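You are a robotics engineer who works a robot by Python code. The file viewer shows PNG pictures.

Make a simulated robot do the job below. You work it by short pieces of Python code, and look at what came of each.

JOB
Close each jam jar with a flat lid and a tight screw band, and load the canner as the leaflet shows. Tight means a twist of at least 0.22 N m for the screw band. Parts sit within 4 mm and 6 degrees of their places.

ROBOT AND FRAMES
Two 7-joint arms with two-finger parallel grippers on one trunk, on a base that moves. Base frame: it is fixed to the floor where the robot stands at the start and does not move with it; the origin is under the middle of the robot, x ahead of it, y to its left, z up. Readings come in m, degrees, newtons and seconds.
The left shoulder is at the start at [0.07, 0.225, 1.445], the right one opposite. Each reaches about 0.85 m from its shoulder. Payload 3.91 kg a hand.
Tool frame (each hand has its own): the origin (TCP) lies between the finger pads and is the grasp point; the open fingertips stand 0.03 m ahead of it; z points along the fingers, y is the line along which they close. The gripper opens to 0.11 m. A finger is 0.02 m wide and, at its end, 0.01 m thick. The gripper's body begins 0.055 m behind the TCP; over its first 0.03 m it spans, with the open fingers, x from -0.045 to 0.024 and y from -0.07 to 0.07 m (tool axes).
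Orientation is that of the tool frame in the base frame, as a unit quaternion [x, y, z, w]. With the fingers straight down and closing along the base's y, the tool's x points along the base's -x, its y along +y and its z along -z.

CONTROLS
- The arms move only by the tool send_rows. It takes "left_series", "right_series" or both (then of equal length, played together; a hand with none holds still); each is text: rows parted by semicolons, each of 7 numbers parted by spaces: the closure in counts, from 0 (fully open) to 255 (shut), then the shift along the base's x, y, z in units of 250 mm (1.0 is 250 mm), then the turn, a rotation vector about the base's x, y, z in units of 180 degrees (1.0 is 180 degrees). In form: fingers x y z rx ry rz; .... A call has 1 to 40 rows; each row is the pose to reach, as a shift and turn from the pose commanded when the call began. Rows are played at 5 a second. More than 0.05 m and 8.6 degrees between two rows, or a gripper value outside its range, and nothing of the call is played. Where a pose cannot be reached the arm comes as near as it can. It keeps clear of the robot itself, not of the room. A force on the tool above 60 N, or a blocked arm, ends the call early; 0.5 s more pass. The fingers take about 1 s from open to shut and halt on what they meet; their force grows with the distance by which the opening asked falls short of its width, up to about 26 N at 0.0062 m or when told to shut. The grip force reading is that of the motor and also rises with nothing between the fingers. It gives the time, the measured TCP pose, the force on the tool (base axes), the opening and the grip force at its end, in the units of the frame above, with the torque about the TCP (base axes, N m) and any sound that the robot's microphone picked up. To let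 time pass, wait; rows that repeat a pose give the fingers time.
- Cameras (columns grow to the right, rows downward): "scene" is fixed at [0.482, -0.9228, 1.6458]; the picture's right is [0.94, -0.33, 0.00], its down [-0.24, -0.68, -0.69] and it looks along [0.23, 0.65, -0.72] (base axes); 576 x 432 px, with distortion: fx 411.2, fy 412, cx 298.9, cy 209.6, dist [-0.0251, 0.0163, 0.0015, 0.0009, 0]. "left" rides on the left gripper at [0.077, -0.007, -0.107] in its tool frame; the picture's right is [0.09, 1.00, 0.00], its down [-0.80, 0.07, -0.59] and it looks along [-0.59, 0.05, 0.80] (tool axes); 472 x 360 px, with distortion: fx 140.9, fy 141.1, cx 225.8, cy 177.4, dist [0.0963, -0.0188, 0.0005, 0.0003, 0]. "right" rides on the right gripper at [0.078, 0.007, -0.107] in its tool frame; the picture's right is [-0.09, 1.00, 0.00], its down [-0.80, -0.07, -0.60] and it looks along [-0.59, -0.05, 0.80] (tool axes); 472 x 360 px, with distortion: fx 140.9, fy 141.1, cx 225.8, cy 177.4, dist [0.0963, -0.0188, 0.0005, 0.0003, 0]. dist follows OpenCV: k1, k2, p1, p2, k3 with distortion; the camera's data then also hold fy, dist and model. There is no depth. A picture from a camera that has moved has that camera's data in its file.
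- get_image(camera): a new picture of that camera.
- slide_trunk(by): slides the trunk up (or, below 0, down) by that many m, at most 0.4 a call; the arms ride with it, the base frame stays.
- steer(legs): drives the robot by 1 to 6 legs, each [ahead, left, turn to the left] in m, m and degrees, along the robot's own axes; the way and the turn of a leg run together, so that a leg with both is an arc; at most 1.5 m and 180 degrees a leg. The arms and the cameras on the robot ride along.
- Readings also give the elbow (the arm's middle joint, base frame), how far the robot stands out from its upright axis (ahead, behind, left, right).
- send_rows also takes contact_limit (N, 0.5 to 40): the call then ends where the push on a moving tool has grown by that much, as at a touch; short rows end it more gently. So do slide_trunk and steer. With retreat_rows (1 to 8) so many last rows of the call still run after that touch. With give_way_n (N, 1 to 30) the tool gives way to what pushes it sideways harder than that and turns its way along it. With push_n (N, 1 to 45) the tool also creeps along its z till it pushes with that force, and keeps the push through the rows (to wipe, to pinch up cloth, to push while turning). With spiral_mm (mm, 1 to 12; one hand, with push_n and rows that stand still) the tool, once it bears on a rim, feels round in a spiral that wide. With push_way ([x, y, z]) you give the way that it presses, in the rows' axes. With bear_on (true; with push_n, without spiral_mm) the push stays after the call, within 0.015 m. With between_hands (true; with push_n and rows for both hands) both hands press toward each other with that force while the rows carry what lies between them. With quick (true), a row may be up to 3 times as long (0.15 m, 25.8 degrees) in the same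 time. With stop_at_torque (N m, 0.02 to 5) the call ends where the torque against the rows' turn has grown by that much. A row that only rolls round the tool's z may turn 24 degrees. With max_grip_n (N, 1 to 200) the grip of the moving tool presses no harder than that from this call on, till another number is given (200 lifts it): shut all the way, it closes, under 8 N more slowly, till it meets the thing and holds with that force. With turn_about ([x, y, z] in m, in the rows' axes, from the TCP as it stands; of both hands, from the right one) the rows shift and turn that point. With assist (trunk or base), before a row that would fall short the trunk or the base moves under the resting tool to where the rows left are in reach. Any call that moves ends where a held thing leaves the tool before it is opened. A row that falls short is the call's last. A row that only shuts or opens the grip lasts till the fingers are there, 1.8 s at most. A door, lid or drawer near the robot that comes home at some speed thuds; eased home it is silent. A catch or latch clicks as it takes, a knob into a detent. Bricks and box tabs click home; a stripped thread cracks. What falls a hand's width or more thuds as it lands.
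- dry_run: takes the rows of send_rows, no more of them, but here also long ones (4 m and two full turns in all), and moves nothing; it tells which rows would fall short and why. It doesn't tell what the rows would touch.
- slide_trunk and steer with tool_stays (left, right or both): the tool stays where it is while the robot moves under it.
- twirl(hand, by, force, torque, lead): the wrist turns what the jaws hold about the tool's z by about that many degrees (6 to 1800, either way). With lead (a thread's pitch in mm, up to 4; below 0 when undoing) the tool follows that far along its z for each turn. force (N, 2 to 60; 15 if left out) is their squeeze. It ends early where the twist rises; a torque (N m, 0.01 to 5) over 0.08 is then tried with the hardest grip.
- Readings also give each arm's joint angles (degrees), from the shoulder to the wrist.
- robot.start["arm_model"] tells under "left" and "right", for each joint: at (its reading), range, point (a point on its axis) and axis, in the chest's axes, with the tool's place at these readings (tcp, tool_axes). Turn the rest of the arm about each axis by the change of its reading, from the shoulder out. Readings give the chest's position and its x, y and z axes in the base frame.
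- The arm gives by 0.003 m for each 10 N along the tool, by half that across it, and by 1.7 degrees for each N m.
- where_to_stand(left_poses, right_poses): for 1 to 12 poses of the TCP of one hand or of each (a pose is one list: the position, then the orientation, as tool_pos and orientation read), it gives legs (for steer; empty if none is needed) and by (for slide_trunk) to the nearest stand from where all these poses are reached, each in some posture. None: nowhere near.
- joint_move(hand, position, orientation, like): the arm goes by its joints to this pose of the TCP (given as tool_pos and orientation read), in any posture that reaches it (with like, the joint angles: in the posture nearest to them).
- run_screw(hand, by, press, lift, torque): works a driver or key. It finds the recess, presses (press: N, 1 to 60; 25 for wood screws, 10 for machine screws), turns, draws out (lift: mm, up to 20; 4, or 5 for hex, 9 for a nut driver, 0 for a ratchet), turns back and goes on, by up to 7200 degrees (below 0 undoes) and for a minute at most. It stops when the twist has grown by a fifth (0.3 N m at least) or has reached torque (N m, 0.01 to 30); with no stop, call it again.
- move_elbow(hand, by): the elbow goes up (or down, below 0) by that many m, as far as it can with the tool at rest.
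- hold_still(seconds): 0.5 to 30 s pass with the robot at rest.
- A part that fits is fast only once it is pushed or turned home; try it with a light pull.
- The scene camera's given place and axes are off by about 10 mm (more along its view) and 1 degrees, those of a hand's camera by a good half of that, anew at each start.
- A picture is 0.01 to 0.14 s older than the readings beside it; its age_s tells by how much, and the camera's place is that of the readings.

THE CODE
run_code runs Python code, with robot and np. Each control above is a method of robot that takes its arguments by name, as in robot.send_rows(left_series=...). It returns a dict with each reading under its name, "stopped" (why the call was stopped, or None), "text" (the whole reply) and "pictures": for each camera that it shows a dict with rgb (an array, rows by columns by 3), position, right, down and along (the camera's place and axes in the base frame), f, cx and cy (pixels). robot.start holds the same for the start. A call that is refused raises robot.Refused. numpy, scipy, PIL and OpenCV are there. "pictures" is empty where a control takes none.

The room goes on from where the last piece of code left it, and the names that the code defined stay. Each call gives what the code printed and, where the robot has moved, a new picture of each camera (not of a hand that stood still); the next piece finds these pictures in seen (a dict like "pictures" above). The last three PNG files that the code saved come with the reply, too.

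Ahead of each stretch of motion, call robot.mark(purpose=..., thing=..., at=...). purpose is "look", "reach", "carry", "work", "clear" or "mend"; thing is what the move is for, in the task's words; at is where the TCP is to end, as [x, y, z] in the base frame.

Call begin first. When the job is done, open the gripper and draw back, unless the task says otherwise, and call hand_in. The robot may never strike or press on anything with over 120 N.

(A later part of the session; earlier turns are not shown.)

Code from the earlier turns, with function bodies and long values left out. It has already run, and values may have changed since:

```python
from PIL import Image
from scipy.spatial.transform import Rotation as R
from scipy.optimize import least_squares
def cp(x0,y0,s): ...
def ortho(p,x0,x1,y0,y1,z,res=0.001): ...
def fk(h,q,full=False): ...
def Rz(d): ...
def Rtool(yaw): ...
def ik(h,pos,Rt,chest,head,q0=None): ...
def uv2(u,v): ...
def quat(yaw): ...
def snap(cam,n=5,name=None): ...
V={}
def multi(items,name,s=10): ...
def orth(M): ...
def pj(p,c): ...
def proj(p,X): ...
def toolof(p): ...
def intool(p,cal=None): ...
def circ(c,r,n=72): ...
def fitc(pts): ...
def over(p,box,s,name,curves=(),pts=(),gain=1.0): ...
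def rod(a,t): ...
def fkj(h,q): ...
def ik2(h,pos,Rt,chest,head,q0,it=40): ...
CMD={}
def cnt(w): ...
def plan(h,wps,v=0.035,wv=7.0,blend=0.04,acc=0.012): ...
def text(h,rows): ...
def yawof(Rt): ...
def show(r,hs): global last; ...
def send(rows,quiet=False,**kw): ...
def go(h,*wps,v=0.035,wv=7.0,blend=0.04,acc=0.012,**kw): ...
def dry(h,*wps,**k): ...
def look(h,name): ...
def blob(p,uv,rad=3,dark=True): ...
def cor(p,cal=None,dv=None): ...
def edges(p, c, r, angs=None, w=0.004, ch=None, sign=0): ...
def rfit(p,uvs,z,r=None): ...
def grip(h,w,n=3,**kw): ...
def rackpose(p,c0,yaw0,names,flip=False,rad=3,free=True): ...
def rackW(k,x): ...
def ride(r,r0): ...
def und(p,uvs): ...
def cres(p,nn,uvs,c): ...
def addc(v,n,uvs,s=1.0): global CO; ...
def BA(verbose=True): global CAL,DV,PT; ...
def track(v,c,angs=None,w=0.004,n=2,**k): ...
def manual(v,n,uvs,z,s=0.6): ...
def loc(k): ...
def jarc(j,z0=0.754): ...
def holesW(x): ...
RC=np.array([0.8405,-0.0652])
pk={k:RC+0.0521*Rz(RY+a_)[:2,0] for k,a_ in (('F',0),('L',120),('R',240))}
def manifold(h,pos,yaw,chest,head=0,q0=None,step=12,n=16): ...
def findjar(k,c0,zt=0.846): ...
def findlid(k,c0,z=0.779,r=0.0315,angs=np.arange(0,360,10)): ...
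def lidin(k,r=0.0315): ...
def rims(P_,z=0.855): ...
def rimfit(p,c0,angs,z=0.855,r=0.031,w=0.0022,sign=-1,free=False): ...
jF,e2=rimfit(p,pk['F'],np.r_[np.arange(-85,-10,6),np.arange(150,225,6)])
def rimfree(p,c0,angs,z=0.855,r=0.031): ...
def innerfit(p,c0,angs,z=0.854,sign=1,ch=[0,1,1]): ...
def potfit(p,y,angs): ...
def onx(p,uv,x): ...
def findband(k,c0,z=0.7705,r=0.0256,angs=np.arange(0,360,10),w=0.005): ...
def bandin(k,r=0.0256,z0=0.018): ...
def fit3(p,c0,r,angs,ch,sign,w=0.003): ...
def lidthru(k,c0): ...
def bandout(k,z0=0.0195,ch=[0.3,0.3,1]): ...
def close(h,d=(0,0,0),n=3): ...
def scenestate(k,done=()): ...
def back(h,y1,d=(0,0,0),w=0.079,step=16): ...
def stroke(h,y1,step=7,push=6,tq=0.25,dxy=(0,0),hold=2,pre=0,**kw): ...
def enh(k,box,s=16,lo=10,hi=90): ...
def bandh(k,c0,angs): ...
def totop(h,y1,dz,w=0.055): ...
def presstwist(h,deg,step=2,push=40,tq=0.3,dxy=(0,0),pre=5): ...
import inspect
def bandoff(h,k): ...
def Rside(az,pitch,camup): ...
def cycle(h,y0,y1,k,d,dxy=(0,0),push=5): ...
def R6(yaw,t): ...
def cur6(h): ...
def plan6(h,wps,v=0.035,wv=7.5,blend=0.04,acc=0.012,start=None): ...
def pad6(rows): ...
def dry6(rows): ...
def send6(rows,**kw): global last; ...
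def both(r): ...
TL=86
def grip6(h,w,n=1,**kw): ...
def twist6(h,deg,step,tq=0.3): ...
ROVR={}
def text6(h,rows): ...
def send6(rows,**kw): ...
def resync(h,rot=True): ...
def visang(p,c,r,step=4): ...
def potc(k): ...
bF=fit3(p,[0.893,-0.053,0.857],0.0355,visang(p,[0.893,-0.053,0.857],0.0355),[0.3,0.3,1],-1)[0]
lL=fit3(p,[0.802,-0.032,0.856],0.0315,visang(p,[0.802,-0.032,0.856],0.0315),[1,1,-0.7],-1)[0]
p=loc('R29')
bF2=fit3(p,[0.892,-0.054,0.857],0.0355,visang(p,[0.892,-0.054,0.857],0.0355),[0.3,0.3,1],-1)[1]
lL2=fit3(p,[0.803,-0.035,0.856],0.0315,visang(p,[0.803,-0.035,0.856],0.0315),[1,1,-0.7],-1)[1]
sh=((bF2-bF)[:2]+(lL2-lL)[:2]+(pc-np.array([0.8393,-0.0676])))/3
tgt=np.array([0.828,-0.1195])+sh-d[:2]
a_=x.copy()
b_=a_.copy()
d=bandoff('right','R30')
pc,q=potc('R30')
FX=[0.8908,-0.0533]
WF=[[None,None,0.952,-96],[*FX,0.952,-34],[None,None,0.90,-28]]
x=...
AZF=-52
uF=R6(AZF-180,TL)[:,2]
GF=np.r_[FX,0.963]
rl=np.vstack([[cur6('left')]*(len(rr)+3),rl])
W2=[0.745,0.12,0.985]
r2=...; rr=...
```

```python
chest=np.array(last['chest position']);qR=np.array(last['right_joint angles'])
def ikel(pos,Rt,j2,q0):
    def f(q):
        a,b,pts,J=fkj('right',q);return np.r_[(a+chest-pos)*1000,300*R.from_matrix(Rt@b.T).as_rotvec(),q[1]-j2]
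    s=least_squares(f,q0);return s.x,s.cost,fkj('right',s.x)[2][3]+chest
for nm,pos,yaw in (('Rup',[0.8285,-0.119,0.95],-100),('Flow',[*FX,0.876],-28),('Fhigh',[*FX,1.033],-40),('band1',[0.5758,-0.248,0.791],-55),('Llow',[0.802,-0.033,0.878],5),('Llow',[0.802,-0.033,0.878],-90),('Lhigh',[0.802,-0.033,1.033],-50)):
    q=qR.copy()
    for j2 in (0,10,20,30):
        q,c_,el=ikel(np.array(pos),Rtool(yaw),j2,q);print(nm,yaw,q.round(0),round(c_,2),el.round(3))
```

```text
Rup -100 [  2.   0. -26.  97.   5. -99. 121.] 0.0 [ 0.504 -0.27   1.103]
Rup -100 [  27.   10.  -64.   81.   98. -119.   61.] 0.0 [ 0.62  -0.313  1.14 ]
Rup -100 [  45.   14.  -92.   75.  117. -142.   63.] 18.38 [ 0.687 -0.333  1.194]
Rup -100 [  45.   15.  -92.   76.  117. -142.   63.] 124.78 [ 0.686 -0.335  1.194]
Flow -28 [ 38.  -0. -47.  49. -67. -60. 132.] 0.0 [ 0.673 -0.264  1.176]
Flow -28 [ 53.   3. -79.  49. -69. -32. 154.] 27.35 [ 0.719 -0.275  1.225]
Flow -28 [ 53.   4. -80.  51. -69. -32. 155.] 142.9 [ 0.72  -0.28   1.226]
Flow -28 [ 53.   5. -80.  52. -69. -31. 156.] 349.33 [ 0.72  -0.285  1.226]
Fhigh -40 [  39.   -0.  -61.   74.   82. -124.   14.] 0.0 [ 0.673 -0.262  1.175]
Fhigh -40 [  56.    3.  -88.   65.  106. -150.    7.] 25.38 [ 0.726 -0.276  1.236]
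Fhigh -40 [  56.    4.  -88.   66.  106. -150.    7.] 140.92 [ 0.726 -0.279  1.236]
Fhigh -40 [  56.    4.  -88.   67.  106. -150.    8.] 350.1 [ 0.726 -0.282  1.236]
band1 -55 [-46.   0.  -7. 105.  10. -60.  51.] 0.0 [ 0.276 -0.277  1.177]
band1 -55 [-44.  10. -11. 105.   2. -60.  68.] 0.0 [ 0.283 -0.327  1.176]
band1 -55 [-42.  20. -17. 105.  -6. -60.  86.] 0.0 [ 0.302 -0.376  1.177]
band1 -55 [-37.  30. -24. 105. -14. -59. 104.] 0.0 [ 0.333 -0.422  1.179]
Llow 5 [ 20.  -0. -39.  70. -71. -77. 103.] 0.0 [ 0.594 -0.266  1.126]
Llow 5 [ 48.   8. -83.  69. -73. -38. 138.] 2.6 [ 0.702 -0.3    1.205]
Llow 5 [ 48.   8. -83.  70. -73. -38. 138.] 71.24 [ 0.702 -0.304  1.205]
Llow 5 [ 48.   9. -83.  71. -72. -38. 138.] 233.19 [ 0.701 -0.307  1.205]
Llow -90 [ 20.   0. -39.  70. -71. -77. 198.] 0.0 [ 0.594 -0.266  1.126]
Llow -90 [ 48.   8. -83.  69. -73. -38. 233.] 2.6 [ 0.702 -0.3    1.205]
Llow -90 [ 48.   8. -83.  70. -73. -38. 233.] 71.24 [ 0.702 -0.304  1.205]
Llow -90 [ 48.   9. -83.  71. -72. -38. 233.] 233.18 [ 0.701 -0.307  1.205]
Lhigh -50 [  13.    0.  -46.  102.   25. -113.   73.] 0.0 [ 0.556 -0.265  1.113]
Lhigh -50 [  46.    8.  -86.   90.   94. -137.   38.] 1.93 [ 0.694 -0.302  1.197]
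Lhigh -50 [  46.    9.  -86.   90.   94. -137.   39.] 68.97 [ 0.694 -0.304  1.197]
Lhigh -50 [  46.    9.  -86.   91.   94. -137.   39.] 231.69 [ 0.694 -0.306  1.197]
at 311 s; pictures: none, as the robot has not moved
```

```python
def ik5(pos,Rt,j5,q0,ch):
    def f(q):
        a,b,pts,J=fkj('right',q);return np.r_[(a+ch-pos)*1000,300*R.from_matrix(Rt@b.T).as_rotvec(),q[4]-j5]
    s=least_squares(f,q0);return s.x,s.cost,fkj('right',s.x)[2][3]+ch
for sh in (0,0.07,0.09):
  for nm,pos,yaw in (('Flow',[*FX,0.876],-28),('Fmid',[*FX,0.95],-28),('Fhigh',[*FX,1.033],-40),('band1',[0.5758,-0.248,0.791],-55),('Llow',[0.802,-0.033,0.878],5),('Lhigh',[0.802,-0.033,1.0],-50),('Lhigh',[0.802,-0.033,1.033],-50)):
    q,c_,el=ik5(np.array(pos),Rtool(yaw),10,qR,chest+[0,sh,0]);print(sh,nm,yaw,q.round(0),round(c_,2),el.round(3))
print(last['robot x, y, heading'],last['stands out'])
```

```text
0 Flow -28 [ 16. -10. -28.  64.  10. -84.  47.] 0.0 [ 0.576 -0.217  1.126]
0 Fmid -28 [ 16.  -8. -30.  77.  10. -96.  49.] 0.0 [ 0.576 -0.226  1.124]
0 Fhigh -40 [  19.   -8.  -31.   88.   10. -109.   62.] 0.0 [ 0.59  -0.227  1.129]
0 band1 -55 [-46.  -0.  -6. 105.  10. -60.  51.] 0.0 [ 0.276 -0.274  1.178]
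0 Llow 5 [  4.  -4. -38.  81.  10. -87.  24.] 0.0 [ 0.514 -0.246  1.106]
0 Lhigh -50 [   7.   -3.  -40.   99.   10. -107.   81.] 0.0 [ 0.53  -0.253  1.107]
0 Lhigh -50 [   9.   -3.  -41.  102.   10. -112.   81.] 0.0 [ 0.539 -0.25   1.109]
0.07 Flow -28 [ 12.  -5. -21.  72.  10. -85.  40.] 0.0 [ 0.555 -0.173  1.114]
0.07 Fmid -28 [ 12.  -4. -23.  85.  10. -97.  41.] 0.0 [ 0.556 -0.182  1.114]
0.07 Fhigh -40 [  15.   -3.  -24.   95.   10. -110.   54.] 0.0 [ 0.573 -0.185  1.119]
0.07 band1 -55 [-38. -26.  23. 105.  10. -60.  12.] 0.0 [ 0.323 -0.083  1.176]
0.07 Llow 5 [ -2.   0. -30.  89.  10. -88.  15.] 0.0 [ 0.486 -0.201  1.102]
0.07 Lhigh -50 [   2.    2.  -32.  107.   10. -107.   73.] 0.0 [ 0.502 -0.211  1.103]
0.07 Lhigh -50 [   4.    2.  -32.  110.   10. -113.   73.] 0.0 [ 0.513 -0.21   1.104]
0.09 Flow -28 [ 11.  -4. -19.  74.  10. -86.  37.] 0.0 [ 0.55  -0.159  1.112]
0.09 Fmid -28 [ 11.  -3. -21.  86.  10. -98.  39.] 0.0 [ 0.551 -0.168  1.112]
0.09 Fhigh -40 [  14.   -2.  -22.   96.   10. -111.   52.] 0.0 [ 0.568 -0.172  1.117]
0.09 band1 -55 [-33. -30.  31. 105.  10. -61.   5.] 0.0 [ 0.346 -0.048  1.171]
0.09 Llow 5 [ -3.   1. -27.  91.  10. -88.  12.] 0.0 [ 0.478 -0.186  1.101]
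0.09 Lhigh -50 [   0.    3.  -29.  109.   10. -108.   70.] 0.0 [ 0.494 -0.197  1.102]
0.09 Lhigh -50 [   2.    3.  -30.  112.   10. -113.   70.] 0.0 [ 0.505 -0.196  1.103]
[0.407, -0.0565, -0.2] [0.482, 0.265, 0.55, 0.283]
at 311 s; pictures: none, as the robot has not moved
```

```python
robot.mark(purpose='reach',thing='screw band on the far jam jar',at=[*FX,0.876])
r0=send6({'right':plan6('right',[[None,None,0.93,-95],[0.845,-0.121,0.958,-72]],v=0.024,acc=0.007,blend=0.02)})
r=robot.steer(legs=[[0,0.075,0]]);ride(r,r0);both(r)
look('right','R31');pc,q=potc('R31');p=loc('R31')
bF=fit3(p,[*(pc+[0.0515,0.014]),0.857],0.0355,visang(p,[0.891,-0.053,0.857],0.0355),[0.3,0.3,1],-1)
over(p,(60,0,380,200),3.5,'a.png',[circ(q,0.112),circ(bF[0],0.0355),circ([*q[:2],0.902],0.011)],gain=1.4)
```

```text
t 313.4 stopped: None {"right joints allow a turn about the tool's z of": [130.0, -80.0], 'stops so far': 1}
  left pos [0.7646, 0.0644, 0.9813] cmd [   0.765    0.065    0.98  -250.       0.095   86.   ] rot err [-0.1 -0.2 -0.2] F [1.0, 0.3, -0.3] M [-0.01, -0.03, 0.0] w 0.0949 g 0.1 q [43.7, 58.9, -117.3, 94.3, 40.3, 37.8, -127.7] chest z 1.402
  right pos [0.8453, -0.1199, 0.9565] cmd [  0.845  -0.121   0.958 -72.      0.079   0.   ] rot err [-0.1 -0.1  0.2] F [0.0, 0.3, -0.2] M [0.0, 0.02, -0.01] w 0.0795 g 0.1 q [5.9, 1.0, -30.5, 95.1, 21.6, -100.3, 80.6] chest z 1.402
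t 315.1 stopped: None {'stops so far': 1}
  left pos [0.7652, 0.1426, 0.9805] cmd [0.7648 0.1438 0.98  ] yaw 107.8/-250.1 tilt [ 19.4 -53.8] F [0.6, -0.1, -0.2] M [0.0, 0.03, 0.01] w 0.0949 g 0.1 q [43.7, 58.9, -117.3, 94.3, 40.2, 37.7, -127.7] el [0.592, 0.4921, 1.2731] chest [0.4113, 0.0233, 1.4023]
  right pos [0.8456, -0.0435, 0.9562] cmd [ 0.8445 -0.0424  0.958 ] yaw -71.9/-72.1 tilt [ 0.  -0.2] F [0.5, -0.7, 0.9] M [0.02, 0.01, 0.01] w 0.0795 g 0.0 q [5.9, 1.0, -30.5, 95.1, 21.7, -100.3, 80.6] el [0.5247, -0.2016, 1.1064] chest [0.4113, 0.0233, 1.4023]
[0.4066, 0.0229, -0.3] [-0.898, 0.042]
  left pos [0.7652, 0.1426, 0.9805] cmd [   0.7648    0.1438    0.98   -250.1       0.095    86.    ] rot err [-0.2 -0.2 -0. ] F [0.6, -0.1, -0.2] M [0.0, 0.03, 0.01] w 0.0949 g 0.1 q [43.7, 58.9, -117.3, 94.3, 40.2, 37.7, -127.7] chest z 1.4023
  right pos [0.8456, -0.0435, 0.9562] cmd [  0.8445  -0.0424   0.958  -72.1      0.079    0.    ] rot err [-0.2 -0.   0.2] F [0.5, -0.7, 0.9] M [0.02, 0.01, 0.01] w 0.0795 g 0.0 q [5.9, 1.0, -30.5, 95.1, 21.7, -100.3, 80.6] chest z 1.4023
R31 tool by cam [ 0.8452 -0.0428  0.9554] yaw -71.97 tilt [-0.08 -0.19]
pot [ 0.8386 -0.0661  0.8745] 0.00019 43 (array([ 0.8388, -0.0667,  0.8745]), 0.1125)
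fit3 [ 0.8388 -0.0663  0.8752] 0.12 at z0 (array([ 0.8388, -0.0666,  0.8745]), 0.1124)
fit3 [ 0.8892 -0.0518  0.8593] 0.09 at z0 (array([ 0.89  , -0.0528,  0.857 ]), 0.0359)
at 315 s; pictures: scene, right, left, a.png
```

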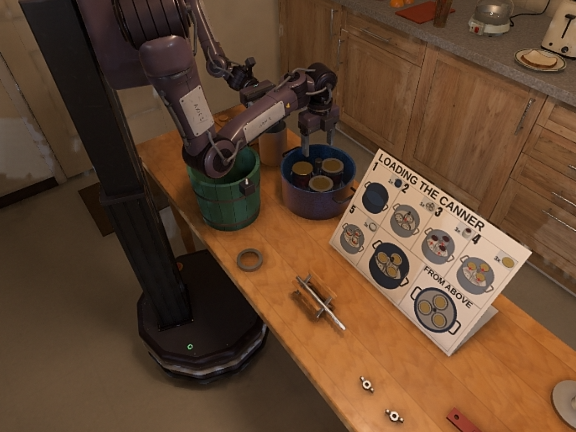

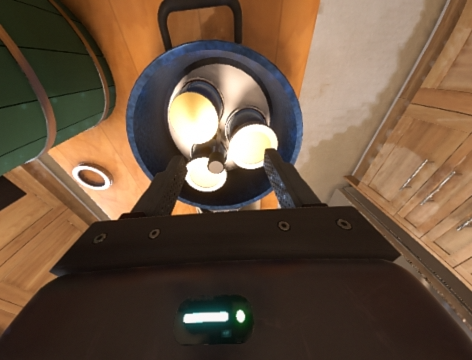

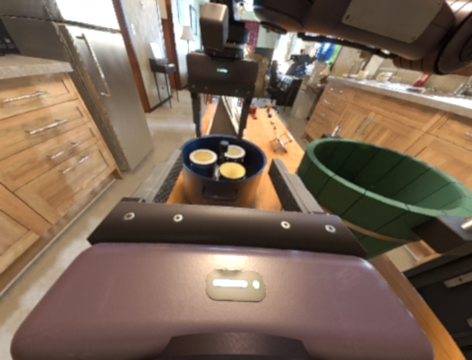

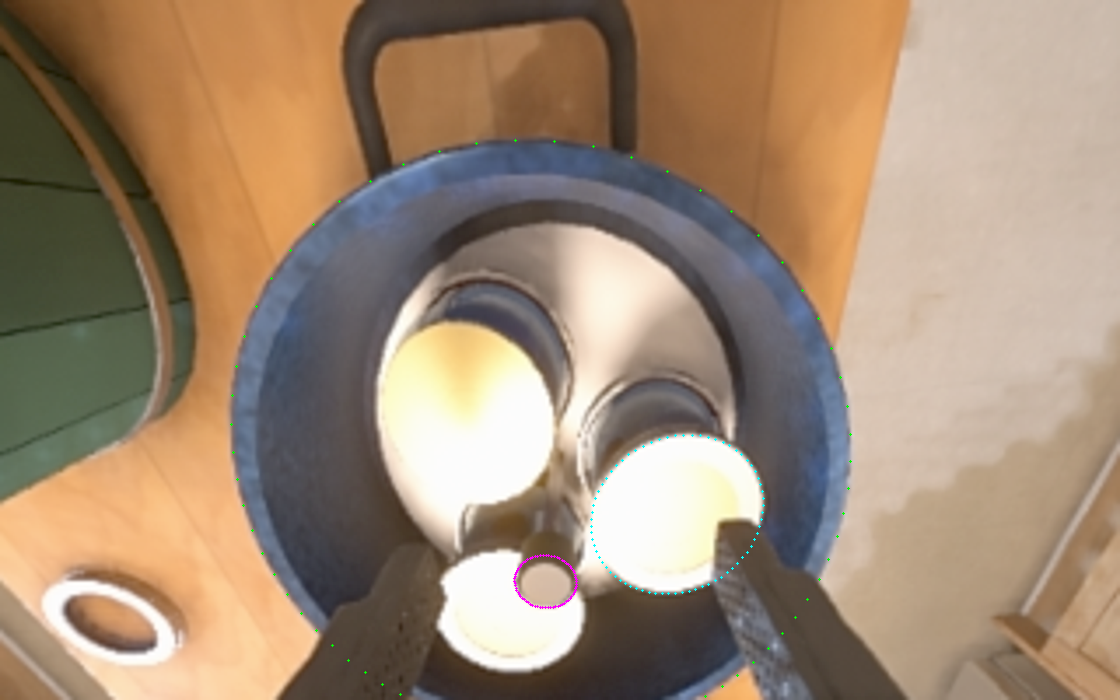

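```python
FX=[0.8901,-0.0527]
rr=plan6('right',[[*FX,0.95,-32],[None,None,0.894,-26]],v=0.02,acc=0.006,blend=0.015)
r2=plan6('right',[[None,None,0.875]],start=rr[-1],acc=0.03)
r3=plan6('right',[[None,None,1.033,-34],[None,None,None,-85]],start=r2[-1],acc=0.03,blend=0.001)
AZF=-58;uF=R6(AZF-180,TL)[:,2];GF=np.r_[FX,0.963]
rl=plan6('left',[[*(GF-0.09*uF),AZF-180,0.1],[*GF,None,0.088]],acc=0.03)
rl=np.vstack([[cur6('left')]*(len(rr)+3),rl])
t=dry6({'right':np.vstack([rr,r2,r3]),'left':rl})['text'];print(len(rr),len(r2),len(r3))
if t.startswith('every'):
    r=send6({'right':rr});look('right','R32');p=loc('R32')
    bF=fit3(p,[*FX,0.857],0.0355,-26+np.r_[np.arange(-72,73,6),np.arange(120,241,6)],[0.3,0.3,1],-1)
    over(p,(120,40,340,210),5,'a.png',[circ(bF[0],0.0355)],gain=1.4)
```

```text
[25, 25] every row is in reach
11 2 12
t 317.6 stopped: None {"right joints allow a turn about the tool's z of": [80.0, -360.0], 'stops so far': 1}
  left pos [0.7645, 0.14, 0.9803] cmd [   0.7648    0.1438    0.98   -250.1       0.095    86.    ] rot err [ 0.  -0.2 -0.3] F [-0.6, 0.9, 0.2] M [-0.01, -0.03, -0.01] w 0.0949 g 0.0 q [43.7, 58.9, -117.3, 94.3, 40.3, 37.8, -127.8] chest z 1.4028
  right pos [0.8905, -0.0545, 0.8935] cmd [  0.8901  -0.0527   0.894  -26.       0.079    0.    ] rot err [-0.3  0.1  0.1] F [0.4, 0.5, -0.6] M [0.0, 0.0, 0.02] w 0.0795 g 0.1 q [10.9, -3.8, -20.2, 77.0, 0.3, -88.5, 45.8] chest z 1.4028
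R32 tool by cam [ 0.8912 -0.0554  0.8913] yaw -25.77 tilt [-0.15 -0.27]
fit3 [ 0.8912 -0.0504  0.8575] 0.08 at z0 (array([ 0.8914, -0.0505,  0.857 ]), 0.0357)
at 318 s; pictures: scene, right, a.png
```

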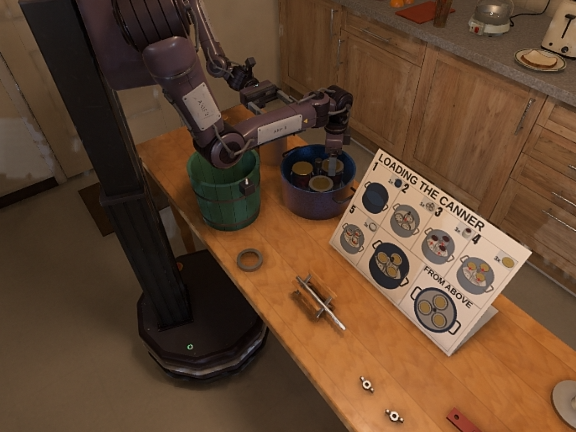

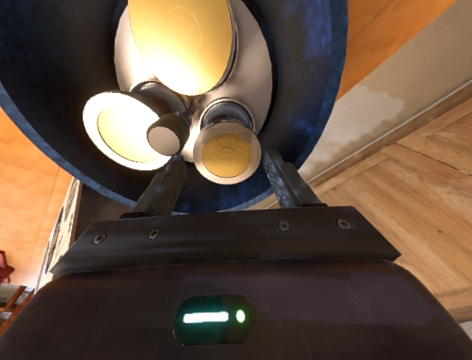

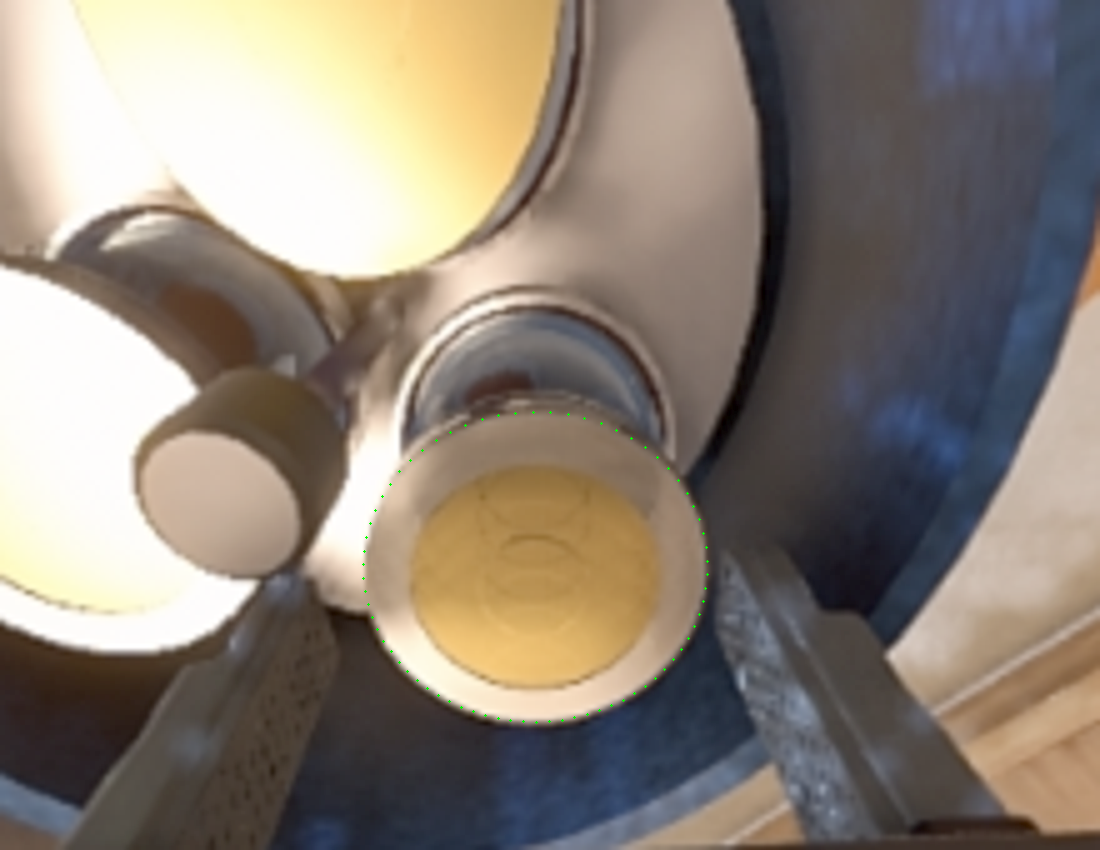

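```python
r=send6({'right':plan6('right',[[0.8913,-0.0505,0.890],[None,None,0.876]],v=0.006,acc=0.003,blend=0.001)})
d=bandoff('right','R33')
assert np.hypot(*d[:2])<0.0025 and 0.016<-d[2]<0.022
r=close('right',(0.6*d[0],0.6*d[1],0),n=2)
ZF=CMD['right']['p'].copy();ZFr=np.array(r['right_tool_pos']);d=bandoff('right','R34')
offL=CMD['left']['p']-np.array(r['left_tool_pos']);print('offL',offL)
if abs(r['right_width']-0.0685)<0.0015 and r['right_gripper_force']>24:
    GF=np.r_[ZFr[:2]+offL[:2],0.963]
    rl=plan6('left',[[*(GF-0.09*uF),AZF-180,0.1]],v=0.02,acc=0.005);rl=np.vstack([[cur6('left')]*3,rl])
    r=send6({'left':rl,'right':plan6('right',[[None,None,0.92],[None,None,1.033,-34]],v=0.016,acc=0.003)})
    d=bandoff('right','R35');p=look('left','L59');p=loc('L59');c=GF[:2]
    over(p,(170,50,290,180),8,'a.png',[circ([*c,1.0135],0.0355),circ([*c,1.0015],0.0355),circ([*c,0.963],0.035),circ([*c,0.92],0.035)],gain=1.6)
```

```text
t 319.2 stopped: None {"right joints allow a turn about the tool's z of": [60.0, -360.0], 'stops so far': 1}
  left pos [0.7645, 0.1398, 0.9802] cmd [   0.7648    0.1438    0.98   -250.1       0.095    86.    ] rot err [-0.1 -0.2 -0.1] F [-0.5, 0.1, -0.3] M [-0.02, -0.03, -0.01] w 0.0949 g 0.0 q [43.7, 58.9, -117.3, 94.3, 40.3, 37.8, -127.8] chest z 1.4028
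  right pos [0.893, -0.0534, 0.8757] cmd [  0.8913  -0.0505   0.876  -26.       0.079    0.    ] rot err [-0.3  0.1  0.1] F [-0.4, 0.0, -0.1] M [-0.02, 0.02, 0.02] w 0.0795 g 0.1 q [11.6, -4.2, -20.4, 73.3, 0.5, -85.6, 45.9] chest z 1.4028
R33 band in tool [-0.     -0.0001  0.0186] base [-0.     -0.0001 -0.0186] top z 0.8570748377079472
t 320.7 stopped: None {"right joints allow a turn about the tool's z of": [60.0, -360.0], 'stops so far': 1}
  right pos [0.8933, -0.0506, 0.8749] cmd [ 0.8913 -0.0506  0.876 ] yaw -25.9/-26.0 tilt [-0.  -0.1] F [0.5, -0.9, 1.7] M [-0.07, -0.02, 0.03] w 0.0685 g 25.5 q [11.4, -4.3, -20.2, 73.4, 0.5, -85.5, 45.8] el [0.5559, -0.1802, 1.1117] chest [0.4109, 0.0211, 1.4028]
R34 band in tool [-0.0007 -0.0001  0.0185] base [ 0.0006 -0.0004 -0.0185] top z 0.8564235049014016
offL [ 0.0003  0.004  -0.0002]
t 324.1 stopped: None {"left joints allow a turn about the tool's z of": [60.0, -360.0], "right joints allow a turn about the tool's z of": [150.0, -20.0], 'stops so far': 1}
  left pos [0.848, 0.0271, 0.9693] cmd [   0.846     0.0295    0.9693 -238.        0.1      86.    ] rot err [ 0.1 -0.3 -0.4] F [-0.4, 0.2, 1.3] M [0.02, 0.04, 0.0] w 0.0986 g 0.0 q [39.6, 39.9, -107.4, 86.2, 40.0, 17.0, -126.9] chest z 1.402
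  right pos [0.8922, -0.0527, 1.0322] cmd [  0.8913  -0.0506   1.033  -34.       0.       0.    ] rot err [-0.2  0.3  0.2] F [0.3, 0.1, -3.9] M [0.0, -0.04, 0.01] w 0.0685 g 26.2 q [14.2, -3.8, -21.8, 95.6, 4.8, -110.4, 51.1] chest z 1.402
R35 band in tool [-0.0004 -0.0002  0.0184] base [ 0.0003 -0.0004 -0.0184] top z 1.0137699574295342
L59 tool by cam [0.8466 0.028  0.9695] yaw 116.76 tilt [ 29.95 -48.68]
at 324 s; pictures: scene, right, left, a.png
```

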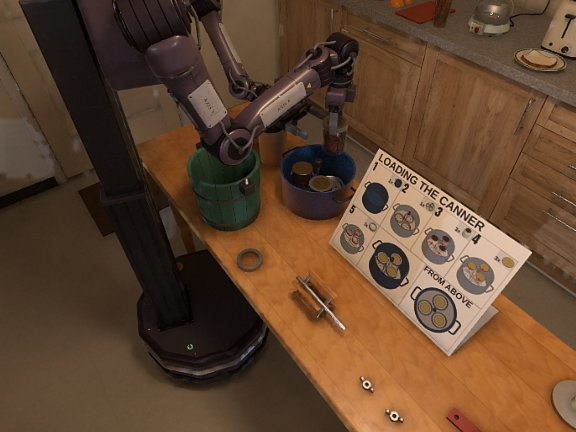

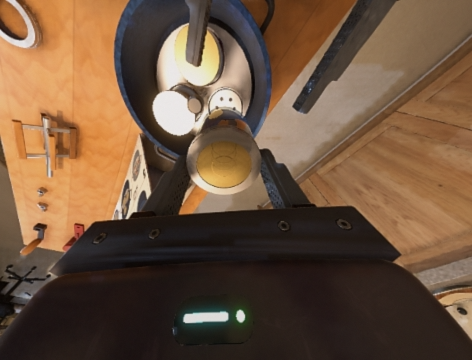

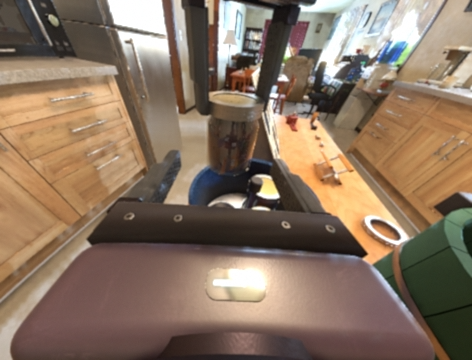

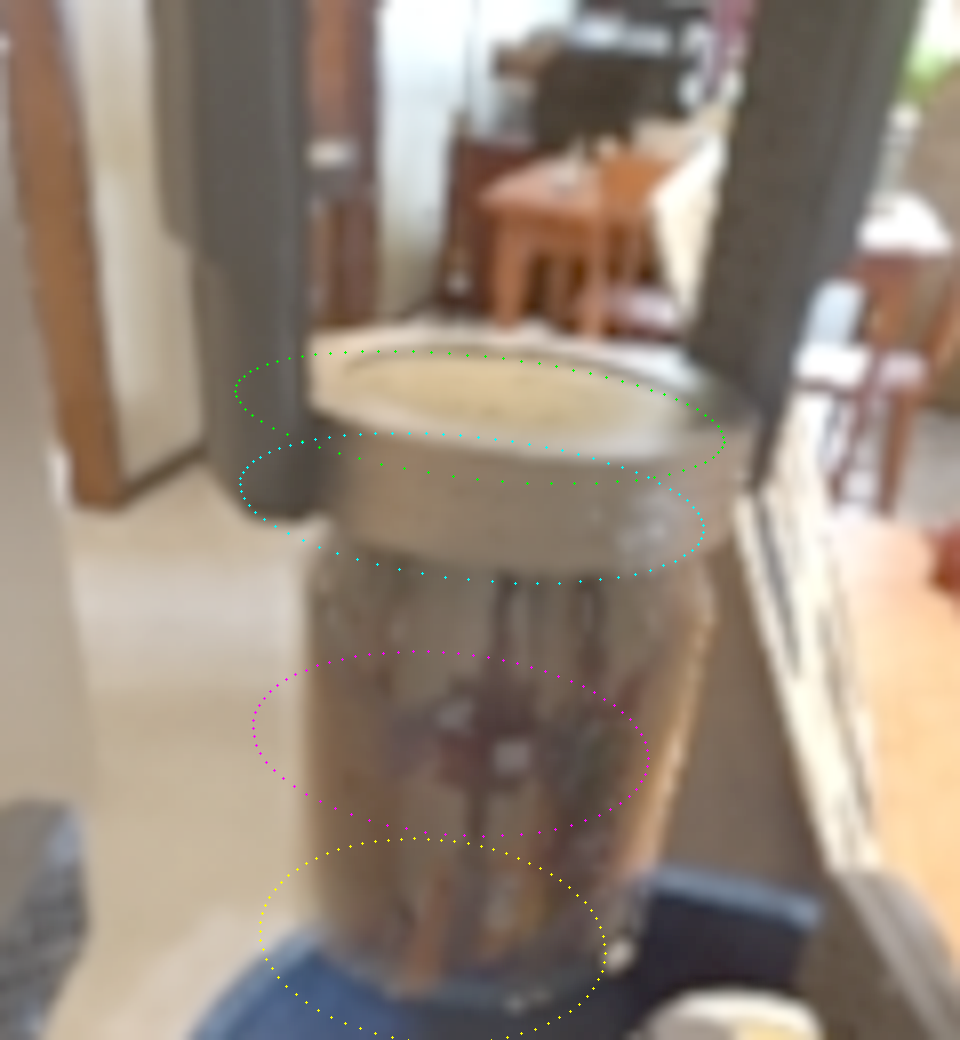

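```python
Rl=R6(AZF-180,TL);GF2=GF+0.0065*Rl[:,1]+0.002*Rl[:,2]
r=send6({'left':plan6('left',[list(GF2-0.06*uF),[*GF2,None,0.088]],v=0.018,acc=0.005)})
p=look('left','L60')
ims=[]
for k in ('L58','L60'):
    p=loc(k);c=V[k]['cmd']['p'][:2]
    over(p,(160,80,310,220),4,'a.png',[circ([*c,1.0145],0.0355),circ([*c,1.002],0.0355),circ([*c,0.963],0.035)],gain=1.6);ims.append(np.asarray(Image.open('a.png')))
Image.fromarray(np.hstack(ims)).save('a.png')
```

```text
t 327.0 stopped: None {"left joints allow a turn about the tool's z of": [70.0, -360.0], 'stops so far': 1}
  left pos [0.8904, -0.0541, 0.9634] cmd [   0.8892   -0.0518    0.9629 -238.        0.088    86.    ] rot err [ 0.1 -0.2  0.1] F [0.1, -0.5, -0.3] M [-0.01, 0.0, -0.04] w 0.0897 g 0.1 q [40.6, 25.1, -104.6, 73.6, 36.9, 13.0, -124.2] chest z 1.4018
  right pos [0.8926, -0.0526, 1.0319] cmd [  0.8913  -0.0506   1.033  -34.       0.       0.    ] rot err [-0.2  0.3  0.2] F [0.0, -0.2, -4.0] M [-0.04, 0.0, 0.0] w 0.0685 g 26.2 q [14.3, -3.8, -21.9, 95.5, 4.8, -110.3, 51.1] chest z 1.4018
L60 tool by cam [ 0.8911 -0.0528  0.9636] yaw 118.30 tilt [ 30.28 -48.48]
at 327 s; pictures: scene, left, a.png
```

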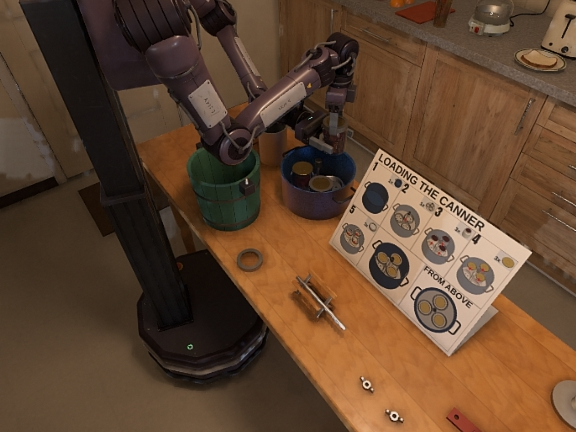

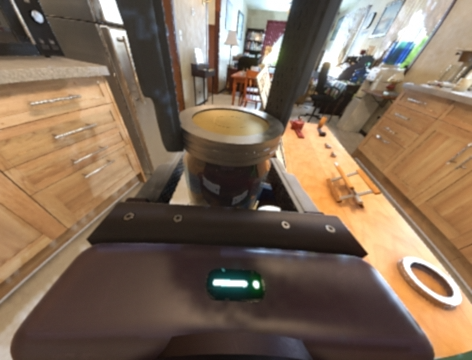

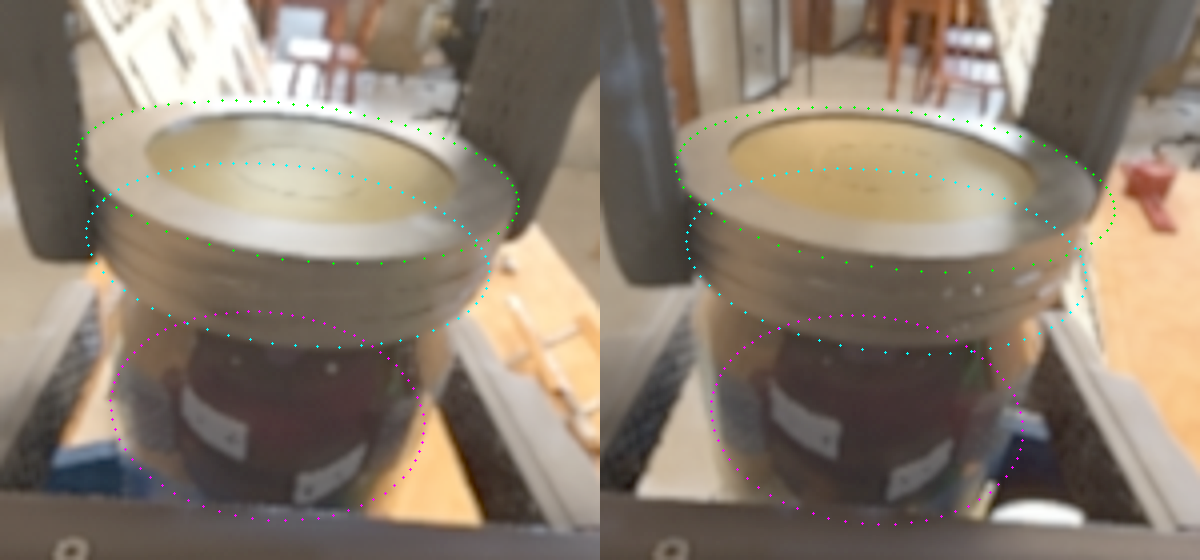

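```python
x=cur6('left');x[:3]-=0.0023*Rl[:,1];x[4]=0
r=send6({'left':np.array([x,x,x])})
```

```text
t 328.3 stopped: None {'left_mean force': [-0.38, 0.04, 0.1], 'right_mean force': [0.43, -0.11, -3.81], "left joints allow a turn about the tool's z of": [70.0, -360.0], 'stops so far': 1}
  left pos [0.8922, -0.0527, 0.9618] cmd [   0.8911   -0.0505    0.9629 -238.        0.       86.    ] rot err [-0.1 -0.   0. ] F [-0.4, 0.5, -0.6] M [-0.17, -0.14, 0.04] w 0.0692 g 26.0 q [40.7, 25.1, -104.4, 73.5, 36.7, 13.3, -123.8] chest z 1.4018
  right pos [0.8926, -0.0527, 1.032] cmd [  0.8913  -0.0506   1.033  -34.       0.       0.    ] rot err [-0.3  0.3  0.2] F [-0.8, -1.0, -3.0] M [0.11, 0.09, -0.03] w 0.0685 g 26.1 q [14.3, -3.8, -21.9, 95.5, 4.8, -110.4, 51.1] chest z 1.4018
at 328 s; pictures: scene, left
```

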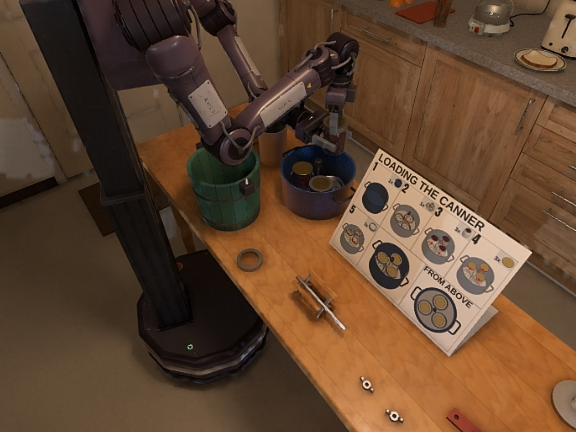

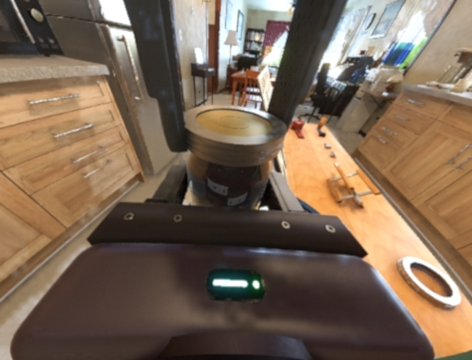

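```python
robot.mark(purpose='work',thing='screw band on the far jam jar',at=list(CMD['right']['p']))
r=twist6('right',44,1.1,tq=0.35)
```

```text
t 329.3 stopped: stopped in row 3 (right hand): the torque grew by the amount asked; the commanded pose is now the measured one {"right joints allow a turn about the tool's z of": [150.0, -20.0], 'stops so far': 1, 'stopped in row 3 (right hand)': 'the torque grew by the amount asked; the commanded pose is now the measured one'}
  left pos [0.8921, -0.0527, 0.9618] cmd [   0.8911   -0.0505    0.9629 -238.        0.       86.    ] rot err [ 0.  -0.2 -0.6] F [-0.5, 1.1, -0.2] M [-0.01, 0.01, 0.11] w 0.0692 g 26.1 q [41.0, 25.2, -104.7, 73.4, 36.4, 13.8, -123.9] chest z 1.4018
  right pos [0.8923, -0.053, 1.032] cmd [  0.8913  -0.0506   1.033  -35.2753   0.       0.    ] rot err [-0.2  0.2 -0. ] F [0.5, -1.3, -3.8] M [-0.07, -0.04, -0.07] w 0.0685 g 25.8 q [14.1, -3.6, -22.1, 95.8, 5.4, -110.2, 52.1] chest z 1.4018
twisted 1.2753432732140908
: [[1.0, -0.0045, -0.0041], [0.0045, 1.0, -0.0003], [0.0041, 0.0003, 1.0]]
stops so far: 1
stopped in row 3 (right hand): the torque grew by the amount asked; the commanded pose is now the measured one
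at 329 s; pictures: scene, left
```

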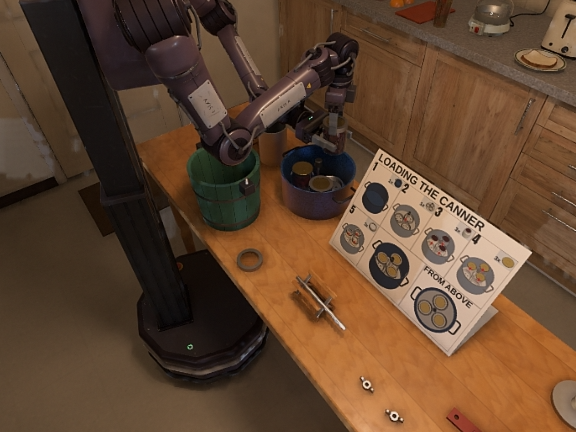

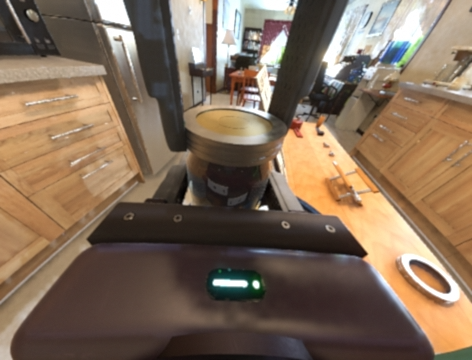

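```python
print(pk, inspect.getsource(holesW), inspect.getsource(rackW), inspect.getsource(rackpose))
p=loc('R35');pc,q=potc('R35')
over(p,(150,10,280,140),8,'a.png',[circ([*(pc+jF-RC),0.775],0.037),circ([*pc,0.902],0.011)],gain=0.8)
```

```text
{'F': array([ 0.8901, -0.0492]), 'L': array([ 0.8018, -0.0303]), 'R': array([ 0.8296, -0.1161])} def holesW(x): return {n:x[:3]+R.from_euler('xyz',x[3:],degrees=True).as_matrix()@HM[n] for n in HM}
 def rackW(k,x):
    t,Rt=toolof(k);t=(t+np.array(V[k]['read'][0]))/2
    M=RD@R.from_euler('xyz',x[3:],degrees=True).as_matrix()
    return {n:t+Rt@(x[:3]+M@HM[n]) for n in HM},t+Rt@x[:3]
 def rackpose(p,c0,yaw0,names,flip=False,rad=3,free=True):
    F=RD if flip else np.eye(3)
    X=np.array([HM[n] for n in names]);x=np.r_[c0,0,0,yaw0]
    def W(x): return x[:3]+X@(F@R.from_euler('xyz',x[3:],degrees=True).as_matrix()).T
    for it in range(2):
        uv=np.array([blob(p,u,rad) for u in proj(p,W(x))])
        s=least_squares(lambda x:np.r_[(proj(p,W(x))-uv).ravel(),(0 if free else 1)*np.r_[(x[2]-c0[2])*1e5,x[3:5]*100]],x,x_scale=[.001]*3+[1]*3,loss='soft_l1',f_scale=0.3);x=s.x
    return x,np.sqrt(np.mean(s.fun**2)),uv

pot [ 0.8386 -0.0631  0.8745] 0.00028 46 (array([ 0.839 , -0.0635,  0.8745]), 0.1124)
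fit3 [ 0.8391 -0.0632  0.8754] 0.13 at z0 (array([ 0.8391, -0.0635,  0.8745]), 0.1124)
at 329 s; pictures: a.png
```

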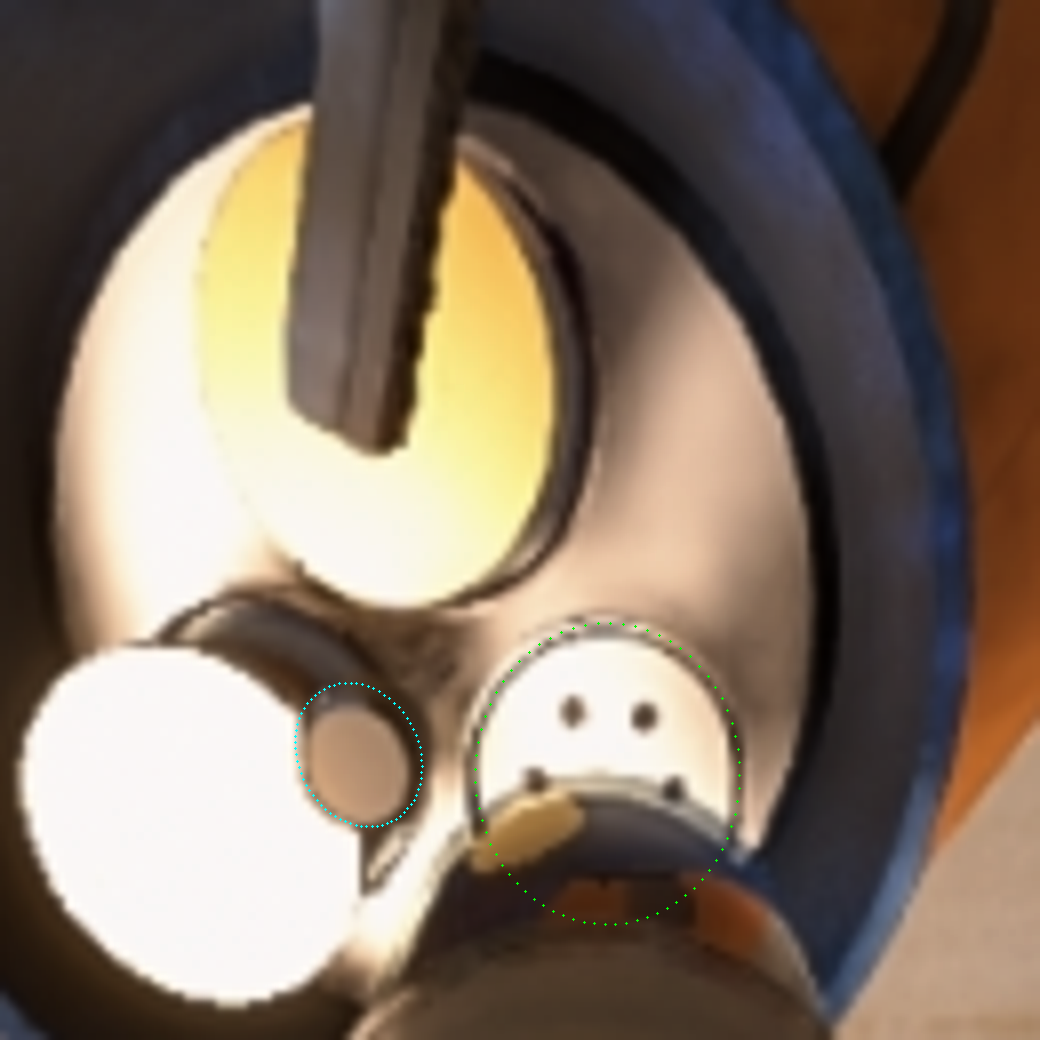

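```python
resync('right',False);resync('left',False);RL0=R.from_quat(last['left_orientation']).as_matrix()
WAIT=list(CMD['left']['p']-0.22*uF)
robot.mark(purpose='clear',thing='far jam jar',at=WAIT)
r=grip6('left',0.095)
ROVR['left']=RL0
tg=CMD['right']['p'][:2]+[-0.002,0.0026]
rl=plan6('left',[WAIT],v=0.03,acc=0.008)
rr=plan6('right',[[*tg,0.925,-26]],v=0.016,acc=0.004)
rr=np.vstack([[cur6('right')]*6,rr])
robot.mark(purpose='carry',thing='far jam jar, back into its pocket',at=[*tg,0.875])
r=send6({'left':rl,'right':rr})
d=bandoff('right','R36');pc,q=potc('R36');p=loc('R36')
bR=fit3(p,[*(pc+[-0.011,-0.052]),0.857],0.0355,visang(p,[0.829,-0.118,0.857],0.0355),[0.3,0.3,1],-1)[1]
lL=fit3(p,[*(pc+[-0.0378,0.0338]),0.856],0.0315,visang(p,[0.802,-0.032,0.856],0.0315),[1,1,-0.7],-1)[1]
print('band-pot',CMD['right']['p'][:2]+d[:2]-pc,'R',bR[:2]-pc,'L',lL[:2]-pc)
over(p,(60,0,380,200),3.5,'a.png',[circ(q,0.112),circ(bR,0.0355),circ(lL,0.0315),circ([*pc,0.902],0.011)],gain=1.2)
```

```text
t 330.3 stopped: None {'left_mean force': [-0.18, -0.3, -0.14], 'right_mean force': [0.24, 0.25, -4.08], "left joints allow a turn about the tool's z of": [70.0, -360.0], 'stops so far': 1}
  left pos [0.8919, -0.0525, 0.964] cmd [   0.8921   -0.0527    0.9618 -238.        0.095    86.    ] rot err [ 0.1 -0.1 -0.7] F [0.3, -0.2, 0.2] M [-0.01, 0.02, 0.01] w 0.0953 g 0.1 q [41.0, 25.3, -104.6, 73.5, 36.4, 13.8, -123.8] chest z 1.4018
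  right pos [0.892, -0.0532, 1.0319] cmd [  0.8923  -0.053    1.032  -35.2753   0.       0.    ] rot err [-0.2  0.2  0.6] F [1.0, 0.0, -3.9] M [-0.01, 0.0, 0.04] w 0.0685 g 25.8 q [14.1, -3.7, -22.0, 95.8, 5.2, -110.2, 51.7] chest z 1.4018
t 334.8 stopped: None {"left joints allow a turn about the tool's z of": [50.0, -360.0], "right joints allow a turn about the tool's z of": [130.0, -290.0], 'stops so far': 1}
  left pos [0.7753, 0.1326, 0.9776] cmd [   0.7758    0.1334    0.9771 -238.        0.095    86.    ] rot err [ 0.1 -0.1  0. ] F [0.2, 1.0, -0.4] M [-0.01, 0.01, 0.0] w 0.0953 g 0.1 q [36.9, 57.4, -113.7, 96.7, 47.4, 26.2, -128.9] chest z 1.4032
  right pos [0.89, -0.05, 0.9249] cmd [  0.8903  -0.0504   0.925  -26.       0.       0.    ] rot err [-0.1  0.1  0.6] F [-1.0, 0.5, -4.1] M [-0.01, 0.01, -0.04] w 0.0685 g 25.6 q [10.5, -3.9, -20.9, 82.5, 1.8, -93.6, 44.6] chest z 1.4032
R36 band in tool [-0.0008 -0.0001  0.0187] base [ 0.0006 -0.0004 -0.0187] top z 0.9062027482942979
pot [ 0.8409 -0.0683  0.8745] 0.00015 21 (array([ 0.8414, -0.0674,  0.8745]), 0.1129)
fit3 [ 0.8412 -0.0663  0.8762] 0.15 at z0 (array([ 0.8413, -0.067 ,  0.8745]), 0.1133)
fit3 [ 0.8308 -0.1176  0.8581] 0.16 at z0 (array([ 0.8308, -0.1183,  0.857 ]), 0.0357)
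fit3 [ 0.804  -0.0331  0.8545] 0.25 at z0 (array([ 0.8042, -0.033 ,  0.856 ]), 0.0313)
band-pot [0.05   0.0174] R [-0.0101 -0.05  ] L [-0.0367  0.0353]
at 335 s; pictures: scene, right, left, a.png
```

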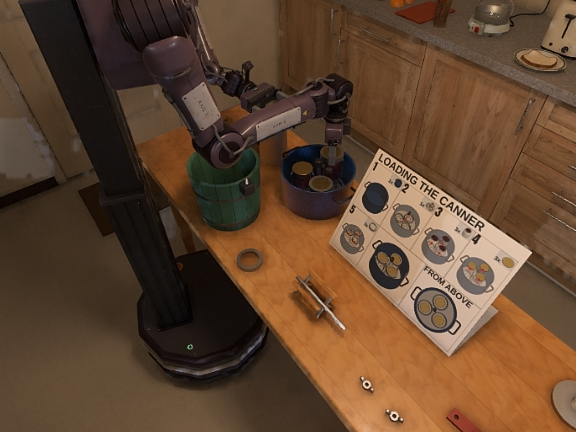

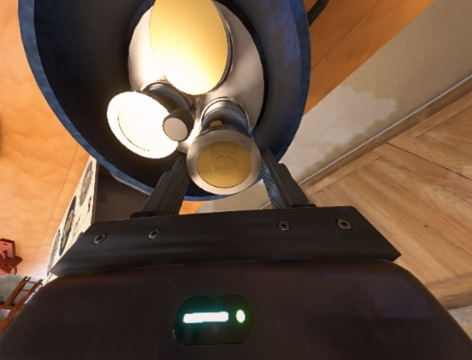

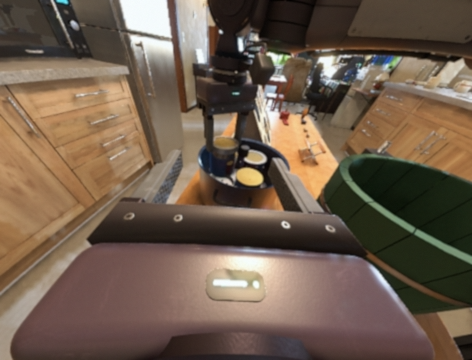

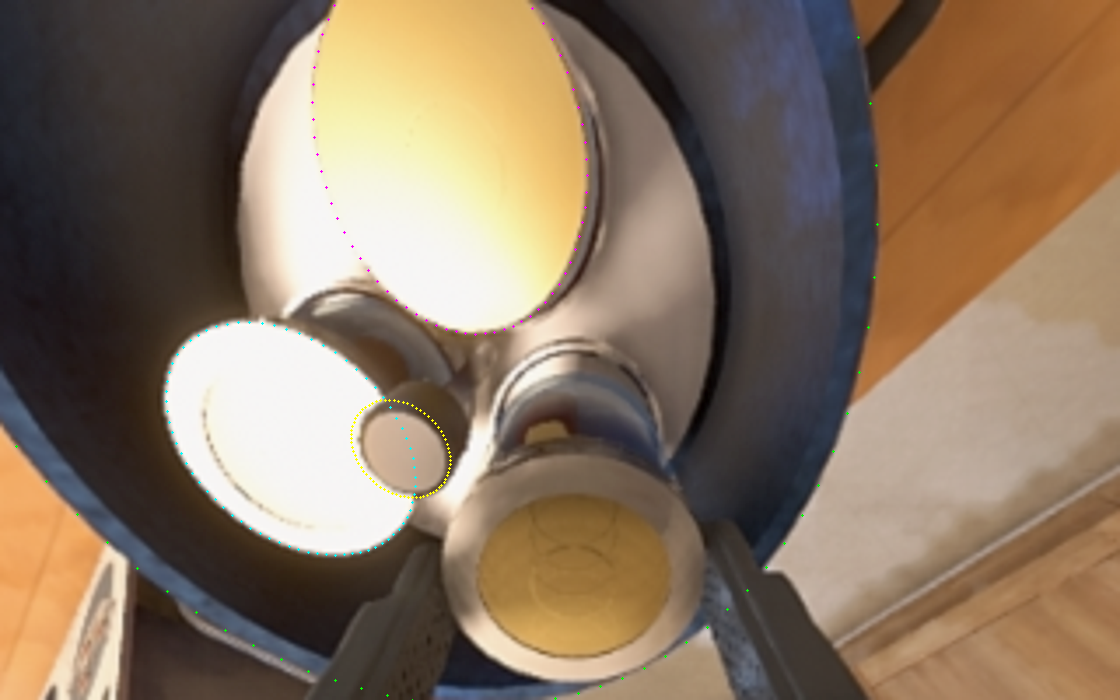

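```python
x=cur6('right');zs=np.r_[0.923,np.arange(0.919,0.881,-0.0047),np.arange(0.8795,0.869,-0.0015)]
rows=np.array([np.r_[x[:2],z,x[3:]] for z in zs])
r=send6({'right':rows},contact_limit=5)
d=bandoff('right','R37')
```

```text
t 338.6 stopped: stopped in row 17 (right hand): the force on the tool changed by as much as was asked; the commanded pose now lies on the row's line, as far along as the tool got {"right joints allow a turn about the tool's z of": [50.0, -360.0], 'stops so far': 1, 'stopped in row 17 (right hand)': "the force on the tool changed by as much as was asked; the commanded pose now lies on the row's line, as far along as the tool got"}
  left pos [0.7753, 0.1324, 0.9775] cmd [   0.7758    0.1334    0.9771 -238.        0.095    86.    ] rot err [-0.  -0.  -0.1] F [0.8, -0.5, 0.2] M [0.0, 0.04, 0.03] w 0.0953 g 0.0 q [36.9, 57.3, -113.7, 96.7, 47.4, 26.2, -128.9] chest z 1.4032
  right pos [0.8898, -0.049, 0.8752] cmd [  0.8903  -0.0504   0.8752 -26.       0.       0.    ] rot err [-0.1  0.1  0.6] F [-0.1, -0.9, -3.6] M [-0.03, -0.06, 0.0] w 0.0685 g 26.0 q [11.1, -4.4, -20.7, 73.7, 2.0, -85.5, 44.2] chest z 1.4032
R37 band in tool [-0.0007 -0.0001  0.0185] base [ 0.0006 -0.0004 -0.0185] top z 0.8566839214910063
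at 339 s; pictures: scene, right
```

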